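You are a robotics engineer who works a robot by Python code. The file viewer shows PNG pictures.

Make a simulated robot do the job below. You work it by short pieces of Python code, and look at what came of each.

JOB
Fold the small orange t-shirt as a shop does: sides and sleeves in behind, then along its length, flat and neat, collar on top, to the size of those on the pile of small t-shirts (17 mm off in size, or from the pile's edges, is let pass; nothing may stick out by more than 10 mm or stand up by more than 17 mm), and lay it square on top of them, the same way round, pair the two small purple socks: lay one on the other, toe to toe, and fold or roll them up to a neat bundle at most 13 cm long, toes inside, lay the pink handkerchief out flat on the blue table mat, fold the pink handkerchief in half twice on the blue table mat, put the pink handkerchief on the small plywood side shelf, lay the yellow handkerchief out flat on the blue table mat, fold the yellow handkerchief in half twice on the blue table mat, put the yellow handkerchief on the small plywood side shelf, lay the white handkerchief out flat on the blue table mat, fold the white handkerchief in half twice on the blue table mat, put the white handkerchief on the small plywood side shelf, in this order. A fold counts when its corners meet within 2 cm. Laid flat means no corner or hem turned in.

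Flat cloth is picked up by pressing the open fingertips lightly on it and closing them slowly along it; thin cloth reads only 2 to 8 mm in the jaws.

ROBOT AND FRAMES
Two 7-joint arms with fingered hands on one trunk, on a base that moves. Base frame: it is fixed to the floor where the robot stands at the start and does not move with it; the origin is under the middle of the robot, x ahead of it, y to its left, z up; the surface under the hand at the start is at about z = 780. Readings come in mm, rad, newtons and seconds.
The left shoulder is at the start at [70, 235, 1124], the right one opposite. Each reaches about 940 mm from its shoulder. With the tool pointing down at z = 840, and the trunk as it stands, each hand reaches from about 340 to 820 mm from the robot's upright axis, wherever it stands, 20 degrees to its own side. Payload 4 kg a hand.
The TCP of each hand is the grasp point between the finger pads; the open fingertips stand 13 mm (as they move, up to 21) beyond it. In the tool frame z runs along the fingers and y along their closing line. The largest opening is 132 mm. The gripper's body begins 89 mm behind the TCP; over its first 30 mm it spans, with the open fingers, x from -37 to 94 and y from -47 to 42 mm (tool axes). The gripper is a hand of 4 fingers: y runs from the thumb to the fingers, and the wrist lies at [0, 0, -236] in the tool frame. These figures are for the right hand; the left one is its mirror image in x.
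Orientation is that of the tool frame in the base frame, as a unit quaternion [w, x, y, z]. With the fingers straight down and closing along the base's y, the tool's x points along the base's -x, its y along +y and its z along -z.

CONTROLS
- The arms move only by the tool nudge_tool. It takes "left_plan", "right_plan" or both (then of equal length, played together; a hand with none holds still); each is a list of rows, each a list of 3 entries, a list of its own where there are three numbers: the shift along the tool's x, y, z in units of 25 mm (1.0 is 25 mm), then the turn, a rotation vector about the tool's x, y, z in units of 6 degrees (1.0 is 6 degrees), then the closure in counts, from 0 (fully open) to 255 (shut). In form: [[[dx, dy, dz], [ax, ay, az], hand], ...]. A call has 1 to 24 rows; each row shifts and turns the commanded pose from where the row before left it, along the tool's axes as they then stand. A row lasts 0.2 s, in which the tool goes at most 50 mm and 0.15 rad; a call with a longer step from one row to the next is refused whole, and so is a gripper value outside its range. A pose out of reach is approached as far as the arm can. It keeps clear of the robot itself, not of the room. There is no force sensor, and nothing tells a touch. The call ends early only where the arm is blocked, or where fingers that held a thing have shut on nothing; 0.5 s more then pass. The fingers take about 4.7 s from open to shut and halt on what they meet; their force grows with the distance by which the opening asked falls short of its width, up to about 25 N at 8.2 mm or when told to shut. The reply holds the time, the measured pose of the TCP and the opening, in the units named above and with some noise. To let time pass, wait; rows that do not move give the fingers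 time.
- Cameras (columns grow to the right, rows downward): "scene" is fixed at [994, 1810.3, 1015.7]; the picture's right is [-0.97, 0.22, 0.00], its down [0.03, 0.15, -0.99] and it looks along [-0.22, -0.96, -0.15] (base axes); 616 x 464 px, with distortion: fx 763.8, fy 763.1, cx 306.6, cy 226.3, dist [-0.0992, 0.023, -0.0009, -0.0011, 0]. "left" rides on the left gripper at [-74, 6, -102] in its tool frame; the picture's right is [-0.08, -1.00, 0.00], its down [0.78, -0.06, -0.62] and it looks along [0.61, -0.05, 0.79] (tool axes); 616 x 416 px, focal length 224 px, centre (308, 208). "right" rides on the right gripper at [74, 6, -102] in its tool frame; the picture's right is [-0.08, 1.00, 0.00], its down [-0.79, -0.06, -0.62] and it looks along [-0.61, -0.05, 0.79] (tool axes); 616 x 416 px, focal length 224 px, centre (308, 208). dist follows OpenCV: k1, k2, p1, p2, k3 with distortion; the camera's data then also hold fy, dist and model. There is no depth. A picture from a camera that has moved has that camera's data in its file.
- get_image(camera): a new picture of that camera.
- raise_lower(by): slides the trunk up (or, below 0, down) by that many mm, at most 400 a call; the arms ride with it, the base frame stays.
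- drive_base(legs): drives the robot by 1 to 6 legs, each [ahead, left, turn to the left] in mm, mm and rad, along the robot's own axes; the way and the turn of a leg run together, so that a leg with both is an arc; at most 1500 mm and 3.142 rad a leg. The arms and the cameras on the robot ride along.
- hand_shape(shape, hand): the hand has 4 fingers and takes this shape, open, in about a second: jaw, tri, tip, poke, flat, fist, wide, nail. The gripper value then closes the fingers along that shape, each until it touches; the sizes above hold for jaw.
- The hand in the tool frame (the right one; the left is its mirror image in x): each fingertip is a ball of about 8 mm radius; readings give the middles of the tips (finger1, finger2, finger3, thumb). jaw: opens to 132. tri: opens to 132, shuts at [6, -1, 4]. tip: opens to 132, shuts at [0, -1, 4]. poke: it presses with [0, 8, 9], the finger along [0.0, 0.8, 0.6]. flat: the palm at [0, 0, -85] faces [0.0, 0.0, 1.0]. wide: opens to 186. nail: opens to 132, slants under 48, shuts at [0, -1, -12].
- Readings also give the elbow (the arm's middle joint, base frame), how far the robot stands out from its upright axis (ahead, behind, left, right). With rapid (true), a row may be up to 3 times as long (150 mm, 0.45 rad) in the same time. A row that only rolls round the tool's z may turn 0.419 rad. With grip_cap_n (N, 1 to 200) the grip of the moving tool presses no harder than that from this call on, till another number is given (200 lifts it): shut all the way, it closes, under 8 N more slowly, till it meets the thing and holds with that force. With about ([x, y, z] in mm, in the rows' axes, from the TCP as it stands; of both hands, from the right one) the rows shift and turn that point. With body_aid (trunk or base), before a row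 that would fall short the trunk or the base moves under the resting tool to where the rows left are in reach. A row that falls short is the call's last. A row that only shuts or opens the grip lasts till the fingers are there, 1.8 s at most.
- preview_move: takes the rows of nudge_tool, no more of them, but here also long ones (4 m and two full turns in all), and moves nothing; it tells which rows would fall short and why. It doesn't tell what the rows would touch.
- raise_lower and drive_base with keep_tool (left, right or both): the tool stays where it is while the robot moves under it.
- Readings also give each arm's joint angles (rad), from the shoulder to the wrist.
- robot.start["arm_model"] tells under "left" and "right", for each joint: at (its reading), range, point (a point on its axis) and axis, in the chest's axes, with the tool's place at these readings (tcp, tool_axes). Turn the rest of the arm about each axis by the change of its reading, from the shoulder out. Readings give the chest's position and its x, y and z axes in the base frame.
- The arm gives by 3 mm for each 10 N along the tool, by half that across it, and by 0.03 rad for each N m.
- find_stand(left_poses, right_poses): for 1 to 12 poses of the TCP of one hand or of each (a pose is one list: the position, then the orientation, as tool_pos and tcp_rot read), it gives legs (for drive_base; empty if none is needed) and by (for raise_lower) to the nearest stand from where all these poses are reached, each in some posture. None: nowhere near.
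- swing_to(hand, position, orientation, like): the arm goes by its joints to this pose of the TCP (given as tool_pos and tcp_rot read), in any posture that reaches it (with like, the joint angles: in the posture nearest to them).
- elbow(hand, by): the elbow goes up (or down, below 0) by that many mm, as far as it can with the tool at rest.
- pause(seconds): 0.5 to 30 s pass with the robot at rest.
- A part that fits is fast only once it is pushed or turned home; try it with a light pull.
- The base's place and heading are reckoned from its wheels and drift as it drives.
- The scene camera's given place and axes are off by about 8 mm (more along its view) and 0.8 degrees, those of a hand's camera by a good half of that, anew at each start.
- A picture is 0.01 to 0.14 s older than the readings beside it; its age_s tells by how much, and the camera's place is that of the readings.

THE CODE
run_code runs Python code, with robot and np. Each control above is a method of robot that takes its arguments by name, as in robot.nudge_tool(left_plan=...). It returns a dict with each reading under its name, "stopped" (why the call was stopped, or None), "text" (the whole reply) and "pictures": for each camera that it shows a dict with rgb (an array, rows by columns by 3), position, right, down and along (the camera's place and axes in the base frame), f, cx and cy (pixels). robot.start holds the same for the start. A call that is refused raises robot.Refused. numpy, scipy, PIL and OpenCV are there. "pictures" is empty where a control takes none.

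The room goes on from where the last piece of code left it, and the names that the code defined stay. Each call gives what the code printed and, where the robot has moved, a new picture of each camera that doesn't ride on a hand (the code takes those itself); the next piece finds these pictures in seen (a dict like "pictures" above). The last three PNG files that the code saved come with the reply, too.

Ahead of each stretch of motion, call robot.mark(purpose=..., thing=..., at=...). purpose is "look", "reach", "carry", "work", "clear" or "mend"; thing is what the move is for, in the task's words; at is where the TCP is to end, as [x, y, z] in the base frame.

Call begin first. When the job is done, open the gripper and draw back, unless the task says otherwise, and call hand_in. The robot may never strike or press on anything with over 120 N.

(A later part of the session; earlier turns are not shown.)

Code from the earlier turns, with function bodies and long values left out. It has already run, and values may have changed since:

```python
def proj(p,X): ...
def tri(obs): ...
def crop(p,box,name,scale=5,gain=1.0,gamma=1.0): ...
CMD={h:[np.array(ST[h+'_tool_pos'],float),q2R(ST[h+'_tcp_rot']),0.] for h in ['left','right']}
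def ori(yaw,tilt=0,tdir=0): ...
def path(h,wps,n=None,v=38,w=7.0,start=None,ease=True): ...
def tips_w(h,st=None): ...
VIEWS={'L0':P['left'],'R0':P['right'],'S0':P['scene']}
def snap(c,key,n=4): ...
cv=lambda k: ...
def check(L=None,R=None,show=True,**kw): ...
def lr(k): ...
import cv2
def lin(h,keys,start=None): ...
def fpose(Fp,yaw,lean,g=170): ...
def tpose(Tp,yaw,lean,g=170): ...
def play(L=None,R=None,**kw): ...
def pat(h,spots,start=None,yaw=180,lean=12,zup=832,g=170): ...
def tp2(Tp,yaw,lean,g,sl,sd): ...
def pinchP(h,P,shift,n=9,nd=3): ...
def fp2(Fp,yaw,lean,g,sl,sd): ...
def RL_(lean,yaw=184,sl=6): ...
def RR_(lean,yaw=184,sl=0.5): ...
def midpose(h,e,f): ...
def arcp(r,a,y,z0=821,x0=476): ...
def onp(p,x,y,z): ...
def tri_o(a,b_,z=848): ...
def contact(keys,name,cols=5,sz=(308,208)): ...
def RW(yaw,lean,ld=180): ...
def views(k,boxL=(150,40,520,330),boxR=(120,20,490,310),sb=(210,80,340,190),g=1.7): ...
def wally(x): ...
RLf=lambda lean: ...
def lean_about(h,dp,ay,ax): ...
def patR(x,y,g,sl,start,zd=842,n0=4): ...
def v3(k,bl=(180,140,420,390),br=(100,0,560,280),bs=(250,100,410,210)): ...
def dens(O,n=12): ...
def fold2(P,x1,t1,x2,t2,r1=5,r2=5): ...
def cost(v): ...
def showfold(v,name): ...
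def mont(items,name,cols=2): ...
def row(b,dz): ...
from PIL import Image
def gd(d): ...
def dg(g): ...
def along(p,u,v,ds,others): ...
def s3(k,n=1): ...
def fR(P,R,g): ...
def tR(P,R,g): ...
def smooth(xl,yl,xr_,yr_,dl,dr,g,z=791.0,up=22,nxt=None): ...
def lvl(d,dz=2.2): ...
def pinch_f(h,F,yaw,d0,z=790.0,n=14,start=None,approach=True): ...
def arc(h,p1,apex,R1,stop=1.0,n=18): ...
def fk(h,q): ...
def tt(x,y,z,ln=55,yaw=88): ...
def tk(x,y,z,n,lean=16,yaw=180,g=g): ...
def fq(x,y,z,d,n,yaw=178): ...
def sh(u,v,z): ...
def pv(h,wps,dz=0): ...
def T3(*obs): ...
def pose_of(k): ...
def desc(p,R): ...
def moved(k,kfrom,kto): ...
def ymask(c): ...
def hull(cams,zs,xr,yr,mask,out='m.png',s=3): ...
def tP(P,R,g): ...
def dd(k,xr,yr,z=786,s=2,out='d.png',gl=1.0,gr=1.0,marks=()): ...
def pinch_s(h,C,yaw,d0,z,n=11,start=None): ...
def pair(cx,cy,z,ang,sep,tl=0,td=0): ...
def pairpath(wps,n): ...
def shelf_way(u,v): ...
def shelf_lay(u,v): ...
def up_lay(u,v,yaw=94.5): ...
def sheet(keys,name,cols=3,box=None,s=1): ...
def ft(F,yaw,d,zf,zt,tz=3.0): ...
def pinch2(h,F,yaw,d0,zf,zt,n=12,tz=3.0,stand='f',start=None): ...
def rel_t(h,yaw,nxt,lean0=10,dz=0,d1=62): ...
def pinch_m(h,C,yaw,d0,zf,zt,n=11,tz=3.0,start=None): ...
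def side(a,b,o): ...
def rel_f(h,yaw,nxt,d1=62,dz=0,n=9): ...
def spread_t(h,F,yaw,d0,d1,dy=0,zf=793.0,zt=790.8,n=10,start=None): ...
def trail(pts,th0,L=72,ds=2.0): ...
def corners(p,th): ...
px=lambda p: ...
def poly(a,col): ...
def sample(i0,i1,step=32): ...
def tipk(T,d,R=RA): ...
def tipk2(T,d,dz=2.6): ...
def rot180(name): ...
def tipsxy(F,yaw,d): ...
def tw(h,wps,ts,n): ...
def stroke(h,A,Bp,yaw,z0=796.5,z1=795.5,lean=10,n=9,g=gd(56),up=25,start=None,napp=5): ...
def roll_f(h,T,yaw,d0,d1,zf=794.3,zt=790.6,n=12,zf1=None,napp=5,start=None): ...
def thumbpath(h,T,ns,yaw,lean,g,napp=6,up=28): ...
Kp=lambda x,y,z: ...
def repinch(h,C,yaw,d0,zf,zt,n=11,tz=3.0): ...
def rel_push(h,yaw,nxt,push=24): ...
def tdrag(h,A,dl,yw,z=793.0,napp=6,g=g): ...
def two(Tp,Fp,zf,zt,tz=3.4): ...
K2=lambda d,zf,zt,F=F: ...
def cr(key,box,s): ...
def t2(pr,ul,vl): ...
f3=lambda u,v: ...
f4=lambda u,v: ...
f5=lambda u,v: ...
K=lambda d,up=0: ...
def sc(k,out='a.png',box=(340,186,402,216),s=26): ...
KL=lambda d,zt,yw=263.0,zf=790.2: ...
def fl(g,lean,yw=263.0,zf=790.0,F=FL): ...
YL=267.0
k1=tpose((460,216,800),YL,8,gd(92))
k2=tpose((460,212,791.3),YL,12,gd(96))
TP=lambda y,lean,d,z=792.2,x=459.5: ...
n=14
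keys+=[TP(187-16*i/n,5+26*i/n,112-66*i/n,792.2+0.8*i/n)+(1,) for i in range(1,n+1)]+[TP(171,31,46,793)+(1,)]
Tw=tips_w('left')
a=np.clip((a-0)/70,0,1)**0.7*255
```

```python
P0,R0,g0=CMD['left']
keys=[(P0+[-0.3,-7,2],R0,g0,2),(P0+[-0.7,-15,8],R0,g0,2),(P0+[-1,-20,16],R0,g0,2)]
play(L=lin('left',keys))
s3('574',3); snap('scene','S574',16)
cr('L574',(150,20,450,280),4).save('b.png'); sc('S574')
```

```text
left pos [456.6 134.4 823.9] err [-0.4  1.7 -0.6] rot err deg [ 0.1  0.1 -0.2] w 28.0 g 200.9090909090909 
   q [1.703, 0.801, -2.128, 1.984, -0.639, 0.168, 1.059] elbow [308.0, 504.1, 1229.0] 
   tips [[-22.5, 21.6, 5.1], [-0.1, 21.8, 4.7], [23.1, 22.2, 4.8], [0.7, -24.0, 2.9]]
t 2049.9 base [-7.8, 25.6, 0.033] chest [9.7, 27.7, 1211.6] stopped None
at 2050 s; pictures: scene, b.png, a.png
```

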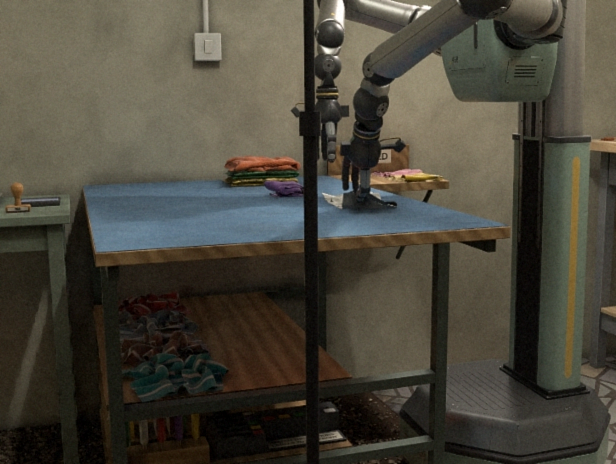

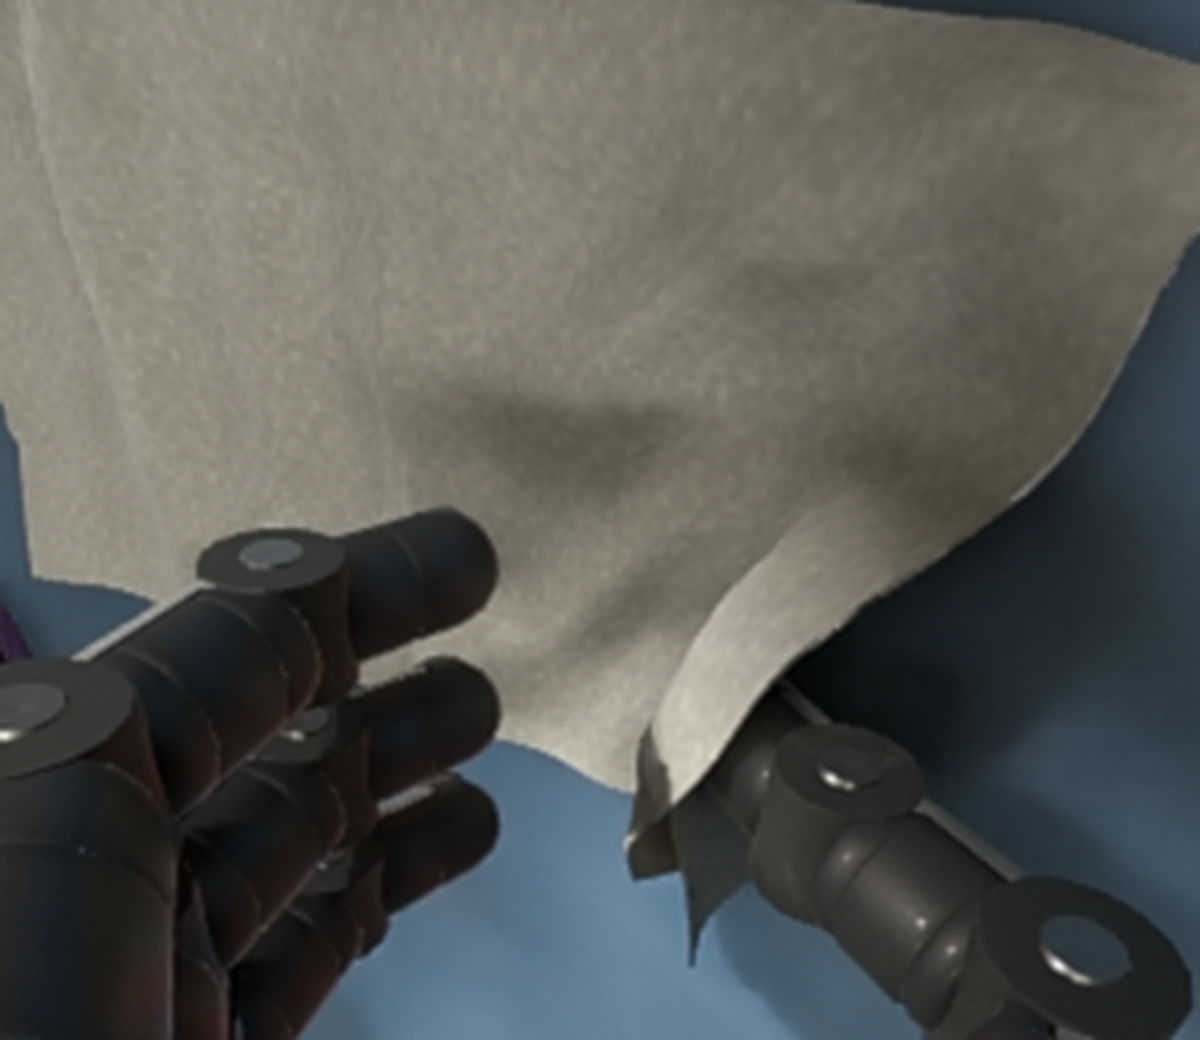

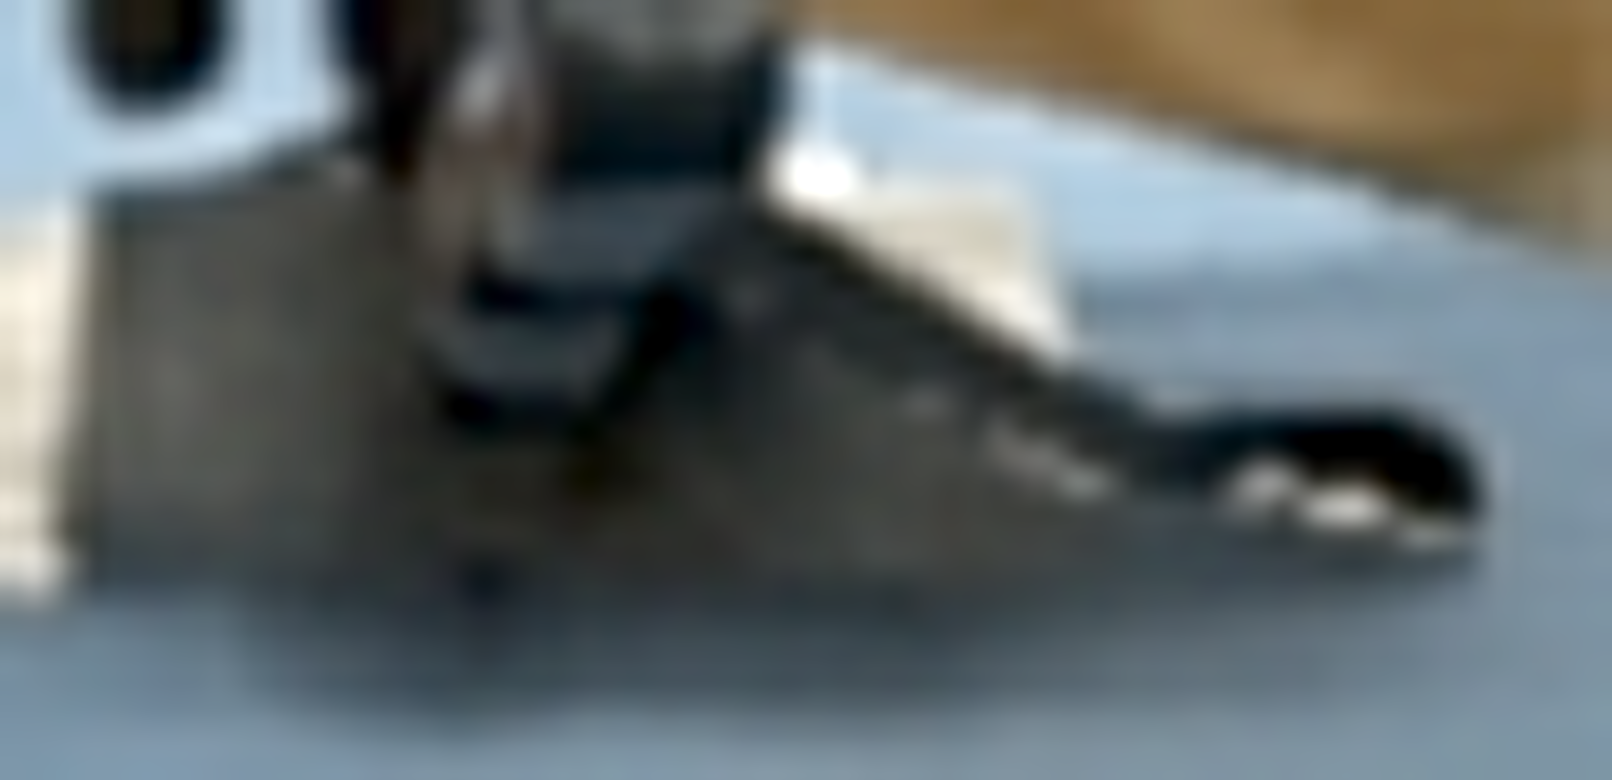

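```python
keys=[tpose((458,147,802),YL,24,gd(46))+(3,),tpose((457.8,144,800),YL,20,gd(40))+(2,),tpose((457.8,144,800),YL,18,gd(18))+(5,)]
keys.append(keys[-1][:3]+(3,))
play(L=lin('left',keys),grip_cap_n=12)
s3('575',3); snap('scene','S575',8)
cr('L575',(100,0,500,280),4).save('b.png'); sc('S575')
cr('R575',(0,80,320,280),4).save('c.png')
```

```text
left pos [456.5 137.6 806.2] err [-0.9  1.6 -0.4] rot err deg [ 0.  -0.1  0. ] w 0.0 g 255.0 
   q [1.751, 0.635, -2.159, 1.979, -0.775, 0.051, 1.199] elbow [341.9, 460.1, 1246.0] 
   tips [[-22.7, 0.9, 5.2], [-0.3, 7.8, 6.4], [22.4, 1.4, 4.8], [0.4, -8.8, 5.3]]
t 2053.0 base [-7.8, 25.6, 0.033] chest [9.8, 27.6, 1211.7] stopped None
at 2054 s; pictures: scene, b.png, a.png, c.png
```

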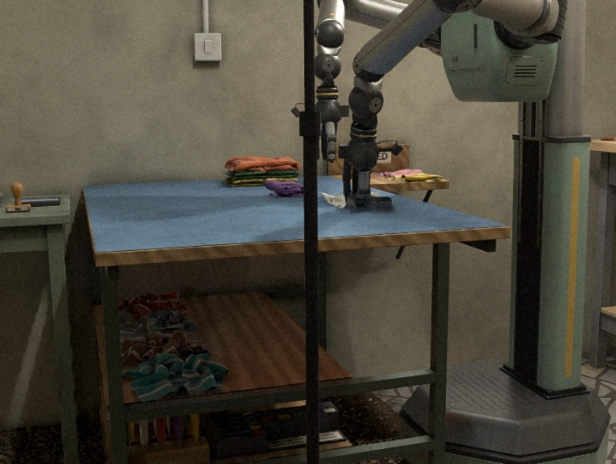

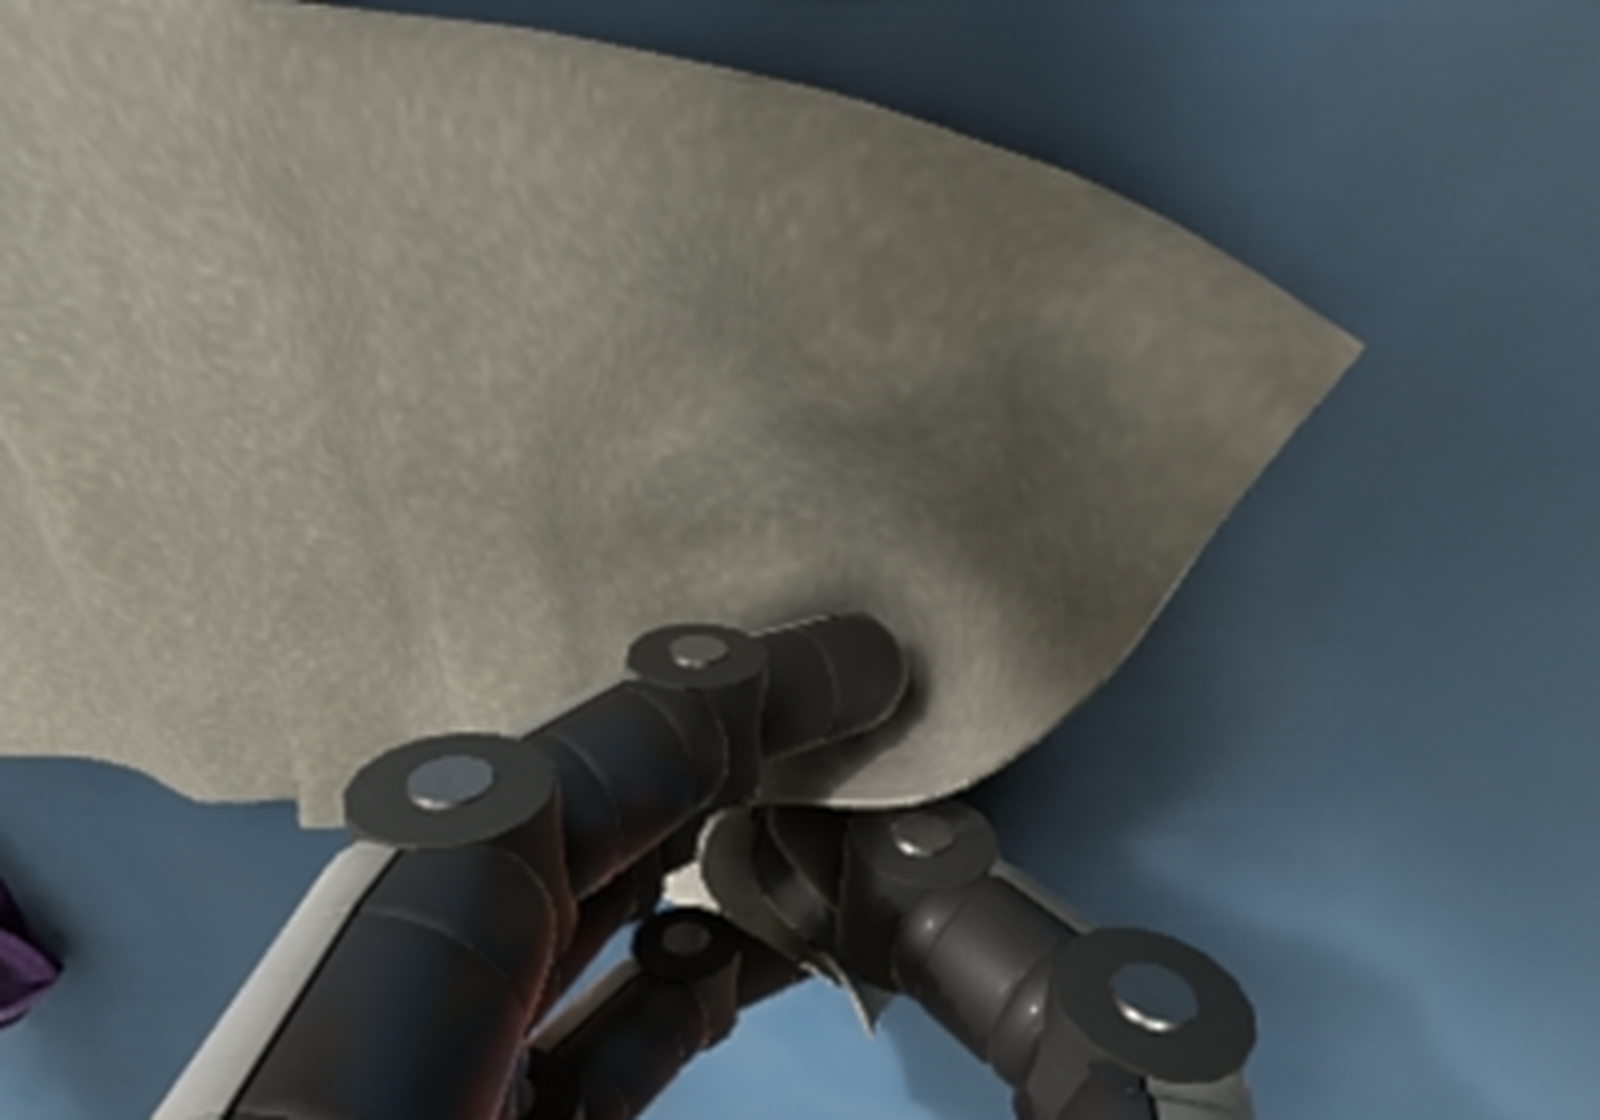

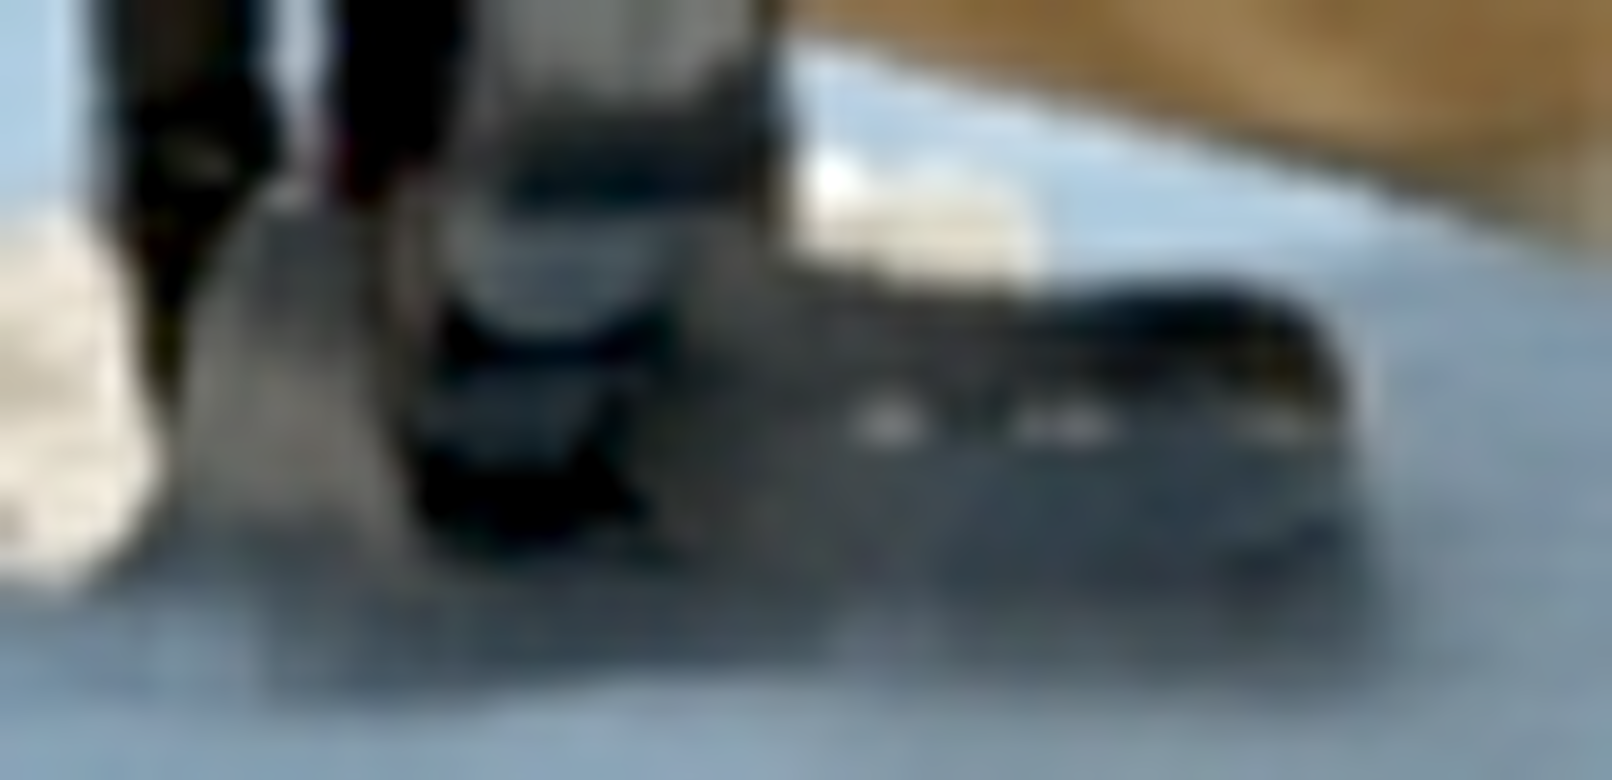

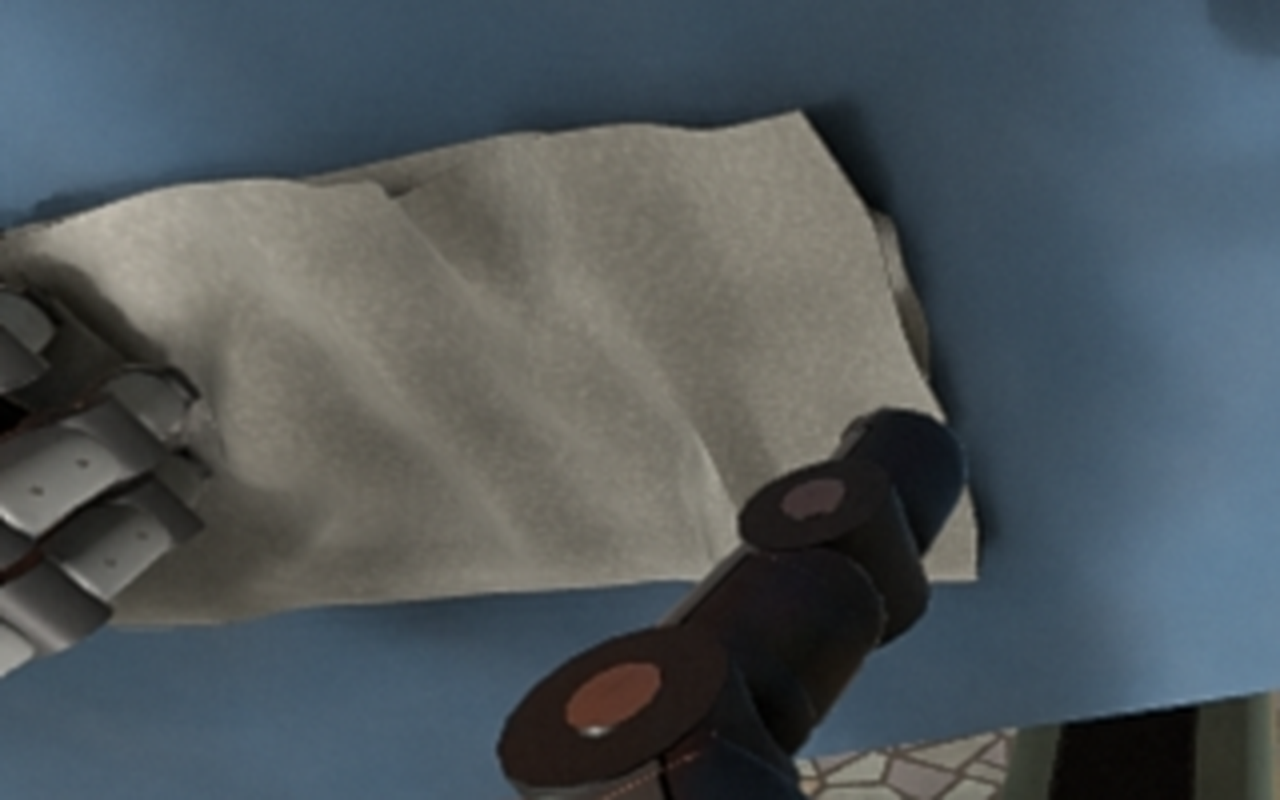

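```python
robot.mark(purpose='work',thing='white handkerchief',at=[461,190,812])
sL=path('left',[(np.array([461.,190,812]),ori(YL,18,YL),255)],n=14)
sR=path('right',[(np.array([455,-120,870.]),ori(220),gd(90)),(np.array([432,-62,858.]),ori(180),gd(90))],n=14)
if check(L=sL,R=sR):
    play(L=sL,R=sR)
    s3('576',4)
    cr('R576',(130,20,490,300),4).save('a.png')
    dd('576',(320,560),(-120,260),z=786,s=2.5)
    sc('S576','b.png',box=(320,176,412,220),s=16)
```

```text
every row is in reach
left pos [461.2 192.3 810.8] err [ 0.2  2.3 -1.2] rot err deg [-0.1 -0.1  0. ] w 0.0 g 255 
   q [1.798, 0.761, -2.211, 1.984, -0.782, 0.103, 1.08] elbow [314.0, 494.8, 1253.0] 
   tips [[-22.5, -5.6, 3.8], [0.5, 11.3, 8.1], [22.8, -3.7, 1.6], [-0.2, -4.6, 2.8]]
right pos [432.4 -60.5 859. ] err [0.4 1.5 1. ] rot err deg [ 0.2 -0.2  0.2] w 72.4 g 115.90909090909092 
   q [1.838, 0.459, -2.009, 2.098, -1.176, 0.037, 0.058] elbow [392.1, -324.1, 1283.2] 
   tips [[22.3, 43.8, 5.4], [0.1, 44.3, 4.4], [-22.9, 44.0, 5.3], [0.8, -46.2, 4.3]]
t 2056.8 base [-7.8, 25.6, 0.033] chest [9.9, 28.1, 1211.5] stopped None
at 2057 s; pictures: scene, a.png, d.png, b.png
```

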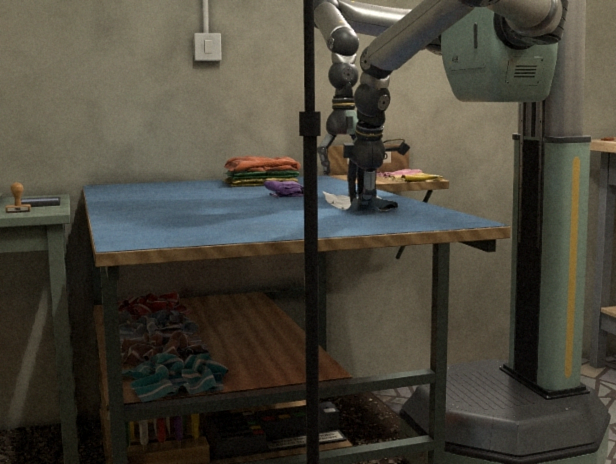

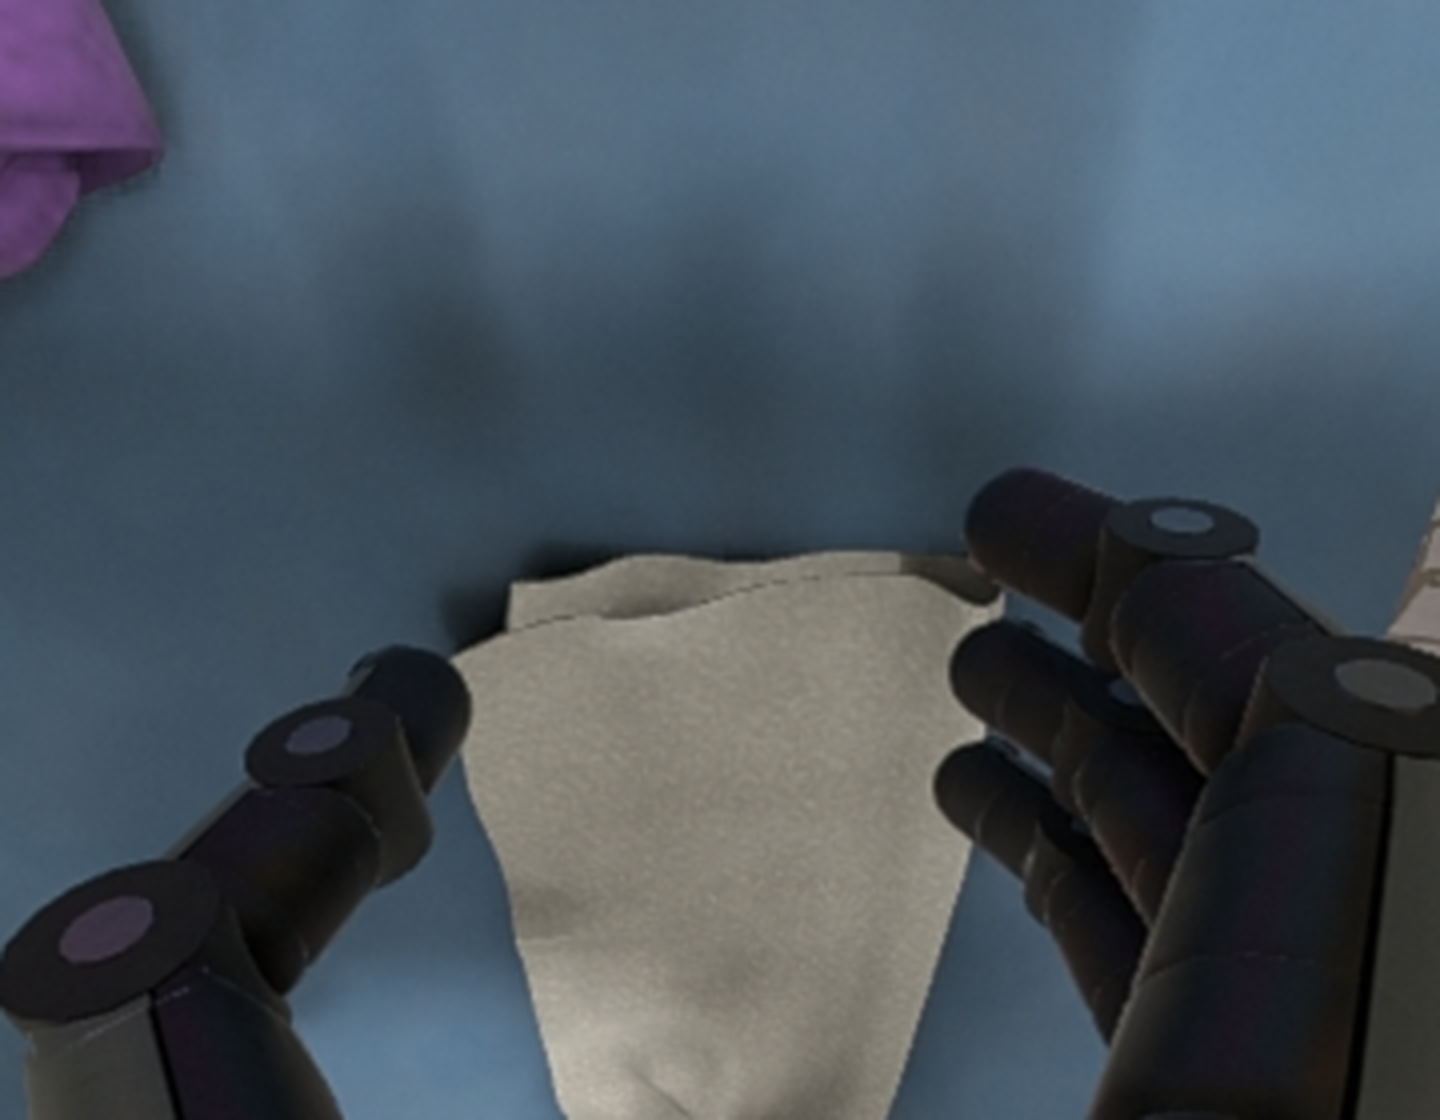

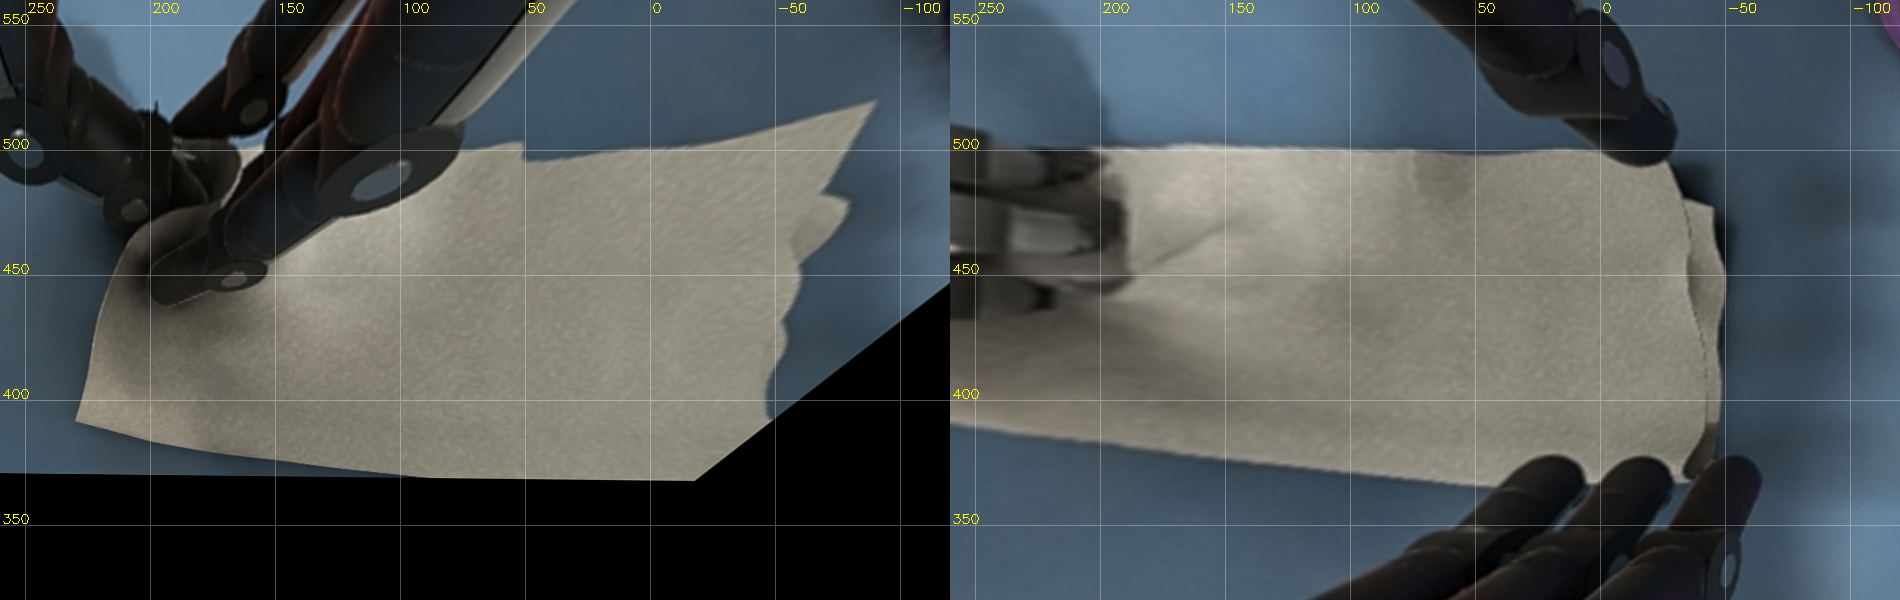

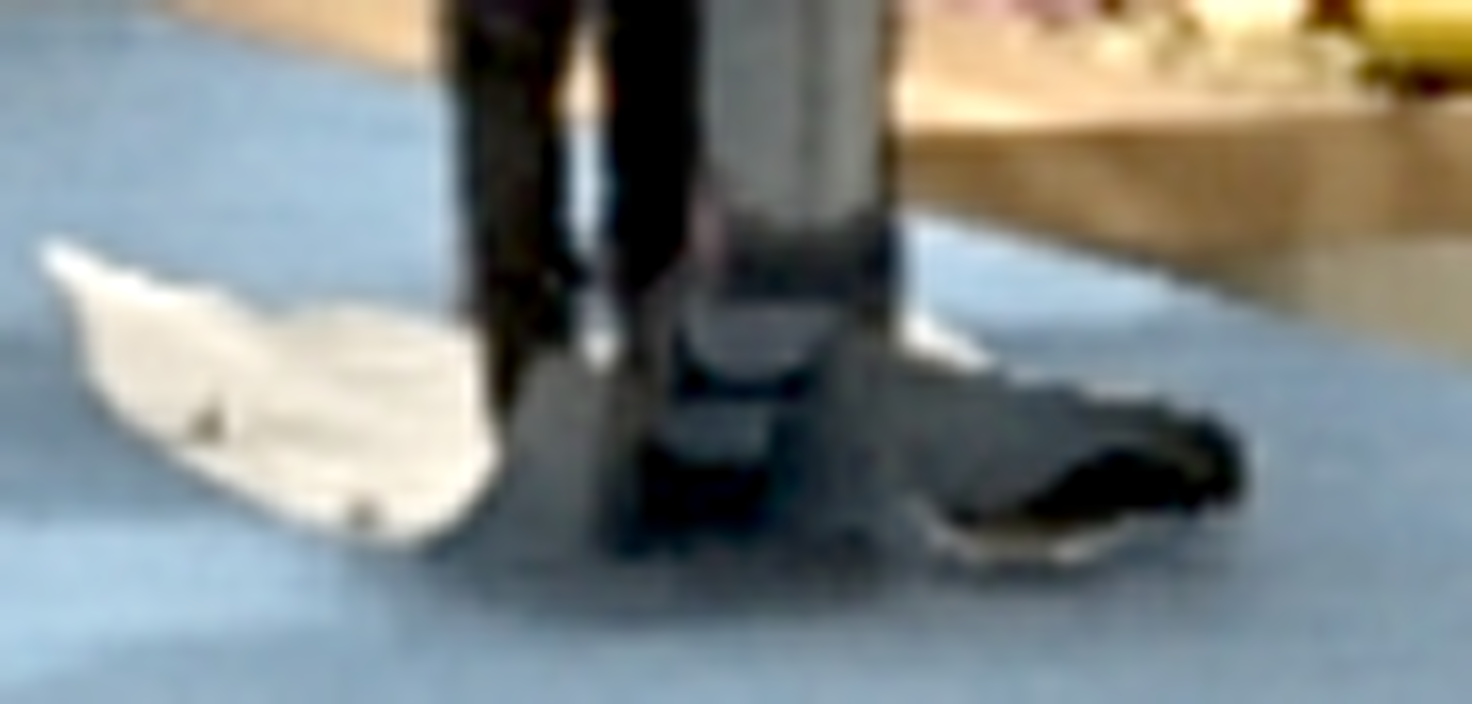

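```python
s3('576',8)
crop(VIEWS['L576'],(240,100,440,280),'a.png',scale=7,gain=1.6,gamma=0.7)
snap('scene','S576',20)
a=VIEWS['S576']['rgb'][190:218,345:402].astype(np.float32)
a=np.clip((a-10)/100,0,1)**0.8*255
Image.fromarray(cv2.resize(a.astype(np.uint8),None,fx=28,fy=28,interpolation=cv2.INTER_CUBIC)).save('b.png')
def T2(k,pl,pr,z=786.):
    L,R=cv('L'+k),cv('R'+k); X,r=tri([(L,*proj(L,np.array([*pl,z]))),(R,*proj(R,np.array([*pr,z])))]); return X.round(1),r
print('A',T2('576',(478.5,-80),(477,-45))); print('D',T2('576',(520,-90),(498,-26)))
```

```text
A (array([471.7, -51.6, 797.8]), [array([0.7, 2.3]), array([ 2.3, -0.8])])
D (array([493.8, -36.2, 805.4]), [array([-0.6, -3.6]), array([-3.5,  1.8])])
at 2057 s; pictures: a.png, b.png
```

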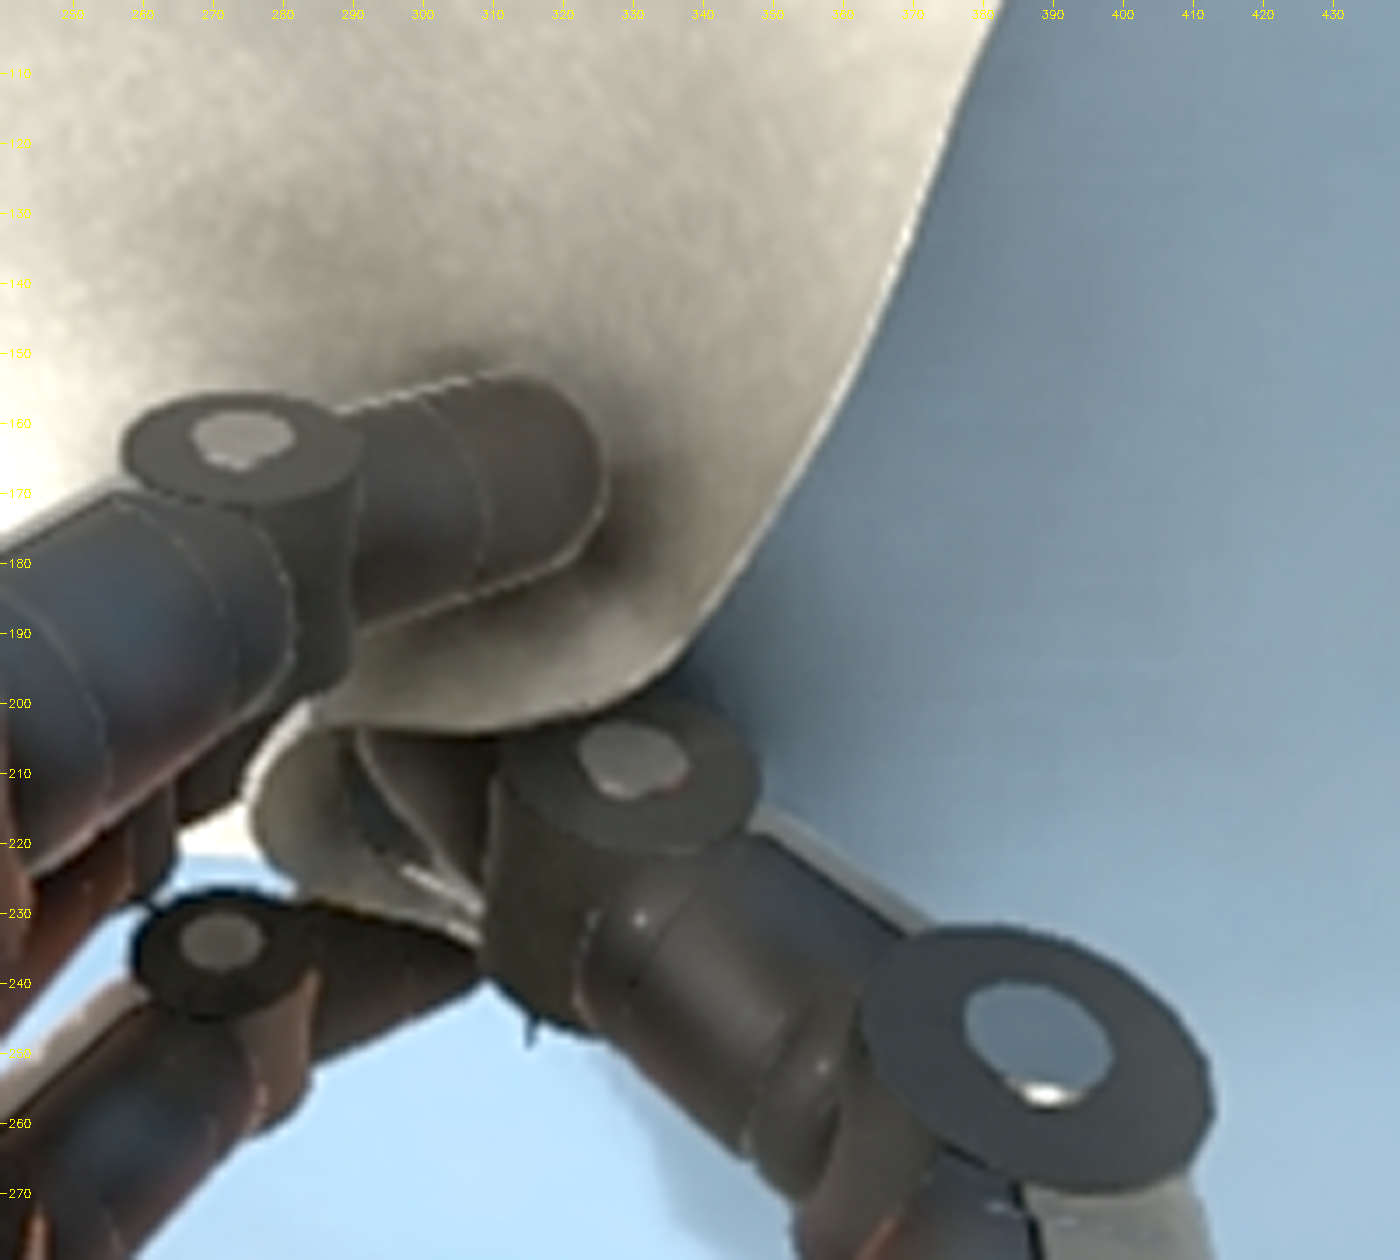

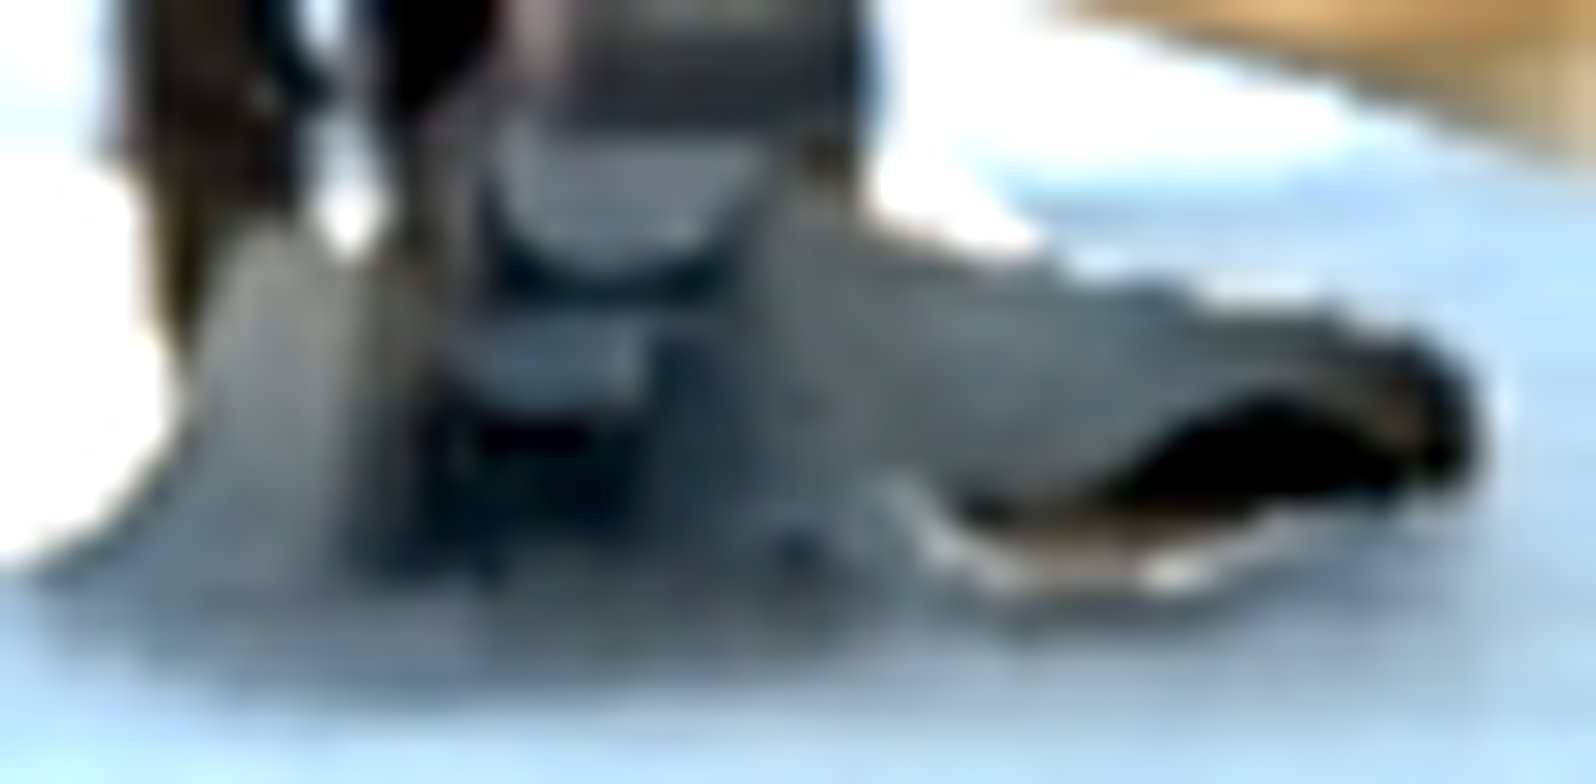

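```python
robot.mark(purpose='work',thing='white handkerchief',at=[425,-22,805])
g1=gd(70); A0=np.array([478.,-14]); B0=A0+[-19,-5]
a=tpose((*A0,820),180,14,g1)
s=path('right',[a],n=5)+lin('right',[tpose((*A0,802),180,14,g1)+(2,),tpose((*A0,791.3),180,14,g1)+(2,),tpose((*B0,791.3),180,14,g1)+(7,),tpose((*B0,791.3),180,14,g1)+(1,),tpose((*B0,812),180,14,g1)+(2,)],start=a)
s+=path('right',[(np.array([428,-85,865.]),ori(180),gd(110))],n=7,start=s[-1])
play(R=s)
s3('577',4)
cr('R577',(130,60,490,340),4).save('a.png')
dd('577',(320,560),(-120,260),z=786,s=2.5)
```

```text
right pos [428.9 -83.5 865.5] err [0.9 1.5 0.5] rot err deg [0.2 0.  0.1] w 89.9 g 77.27272727272727 
   q [1.854, 0.536, -2.007, 2.145, -1.194, 0.037, 0.028] elbow [380.9, -347.8, 1285.1] 
   tips [[23.3, 52.8, 6.2], [0.2, 53.6, 4.8], [-22.6, 52.7, 5.9], [-0.3, -55.2, 4.7]]
t 2062.8 base [-7.8, 25.6, 0.033] chest [9.9, 28.3, 1211.3] stopped None
at 2063 s; pictures: scene, a.png, d.png
```

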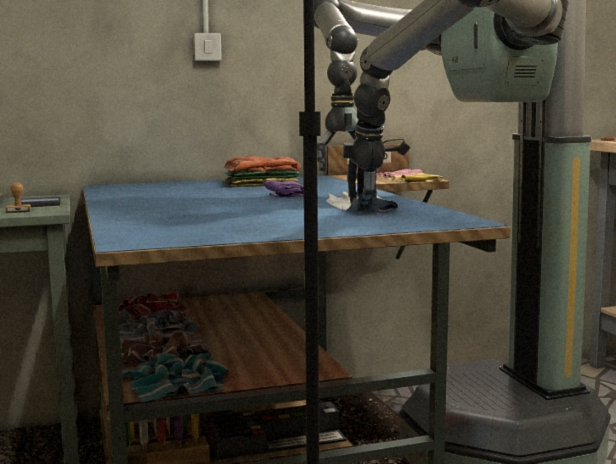

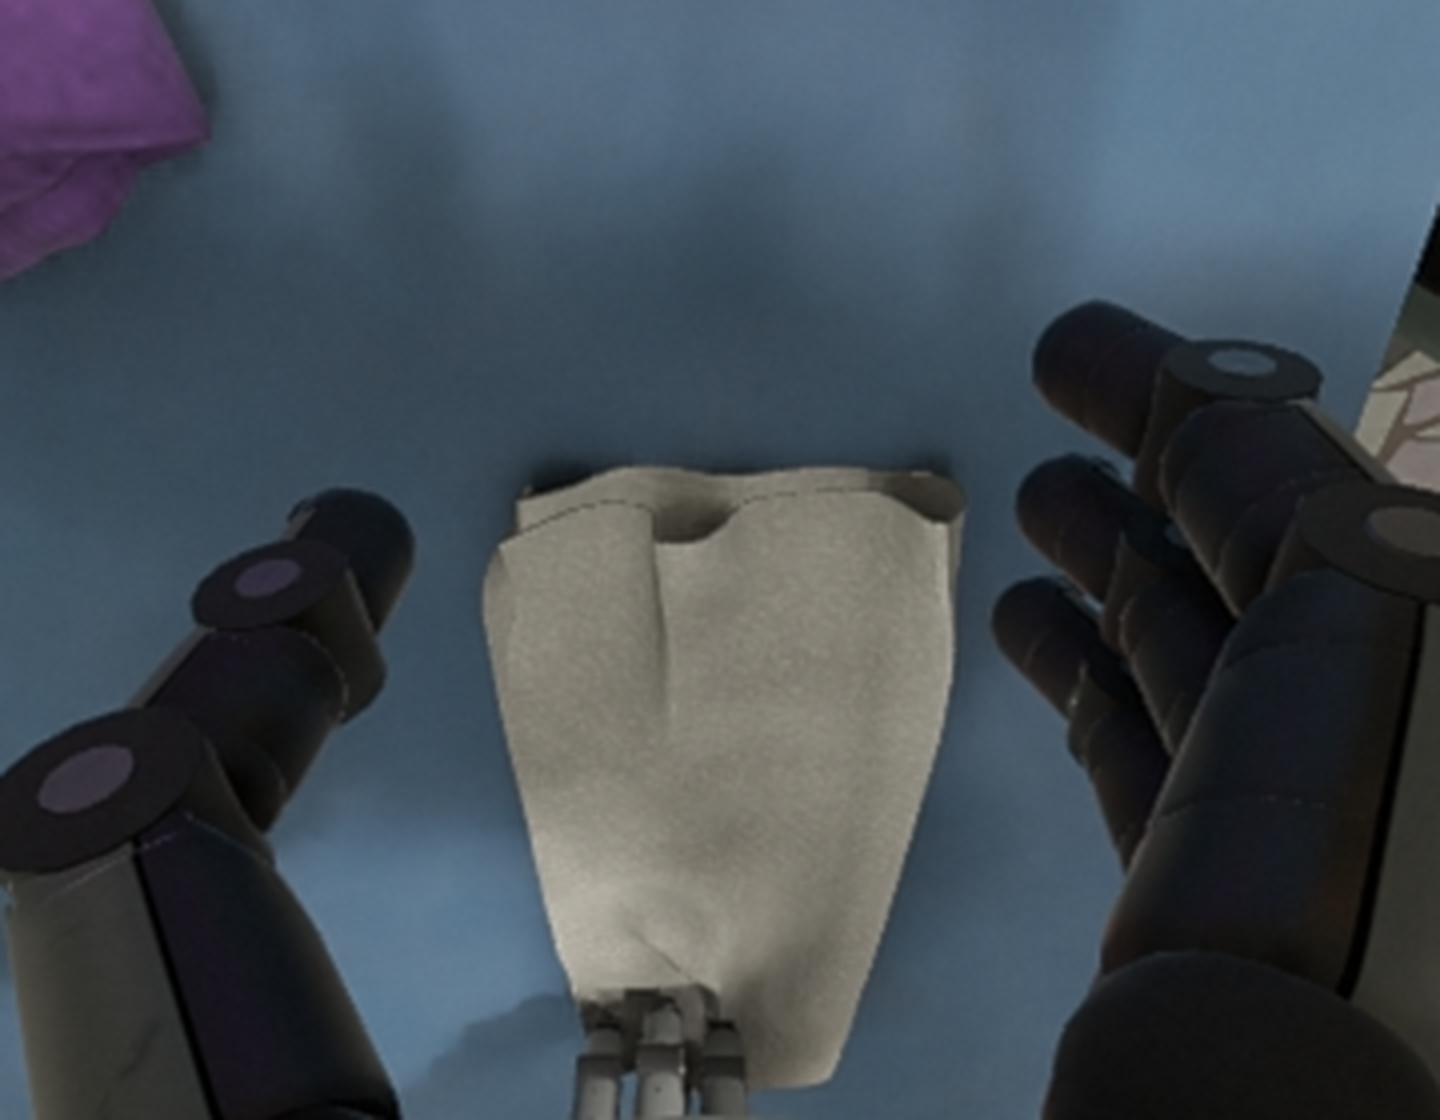

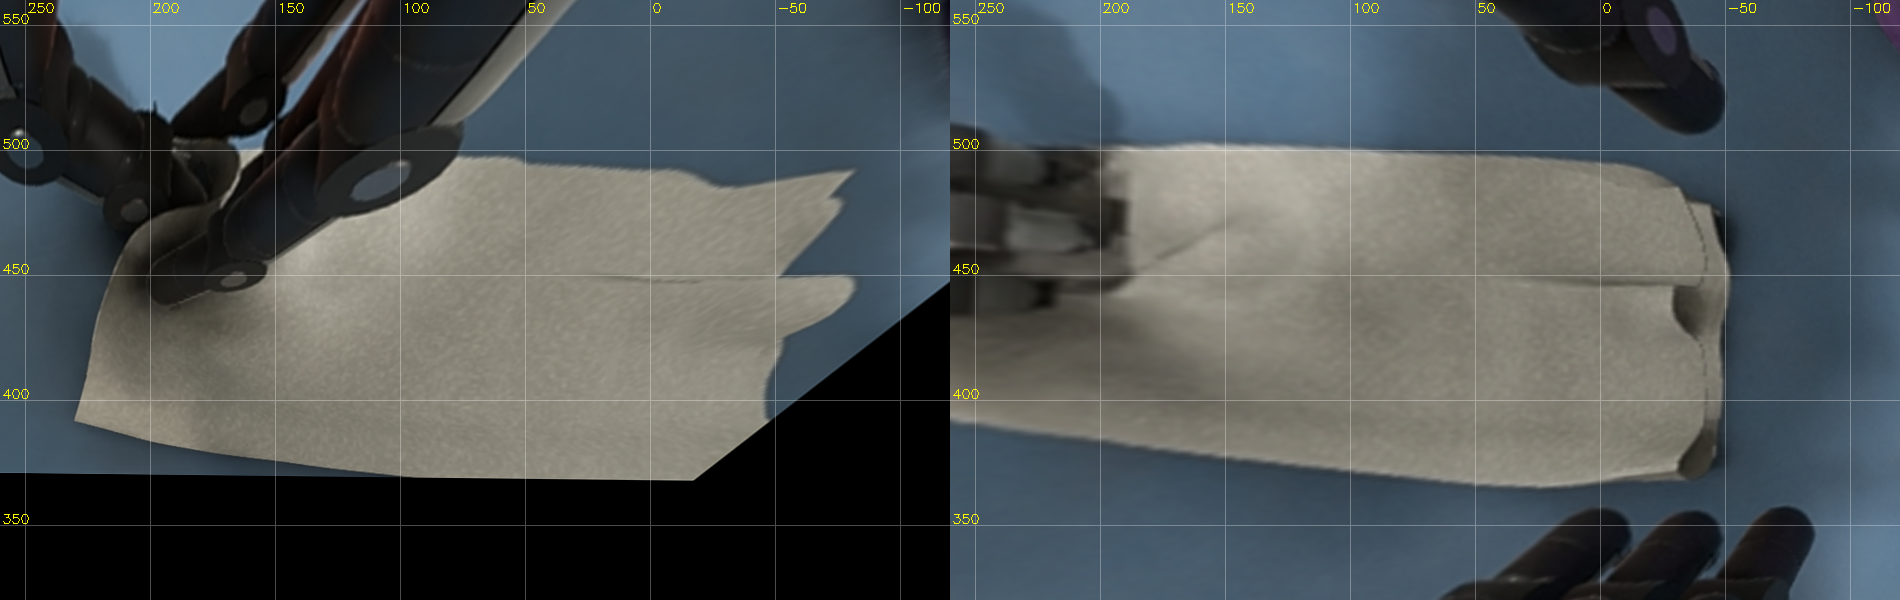

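```python
snap('right','R577',12)
crop(VIEWS['R577'],(240,165,320,225),'a.png',scale=18,gain=1.8,gamma=0.6)
crop(VIEWS['R576'],(230,145,310,205),'b.png',scale=14,gain=1.8,gamma=0.6)
print(T2('577',(492,-81),(485,-31)),T2('577',(480,-76),(478,-44)))
```

```text
(array([479.1, -42. , 801.6]), [array([0.2, 0.9]), array([ 0.8, -0.3])]) (array([473.5, -51. , 796.5]), [array([0.5, 1.6]), array([ 1.5, -0.6])])
at 2063 s; pictures: a.png, b.png
```

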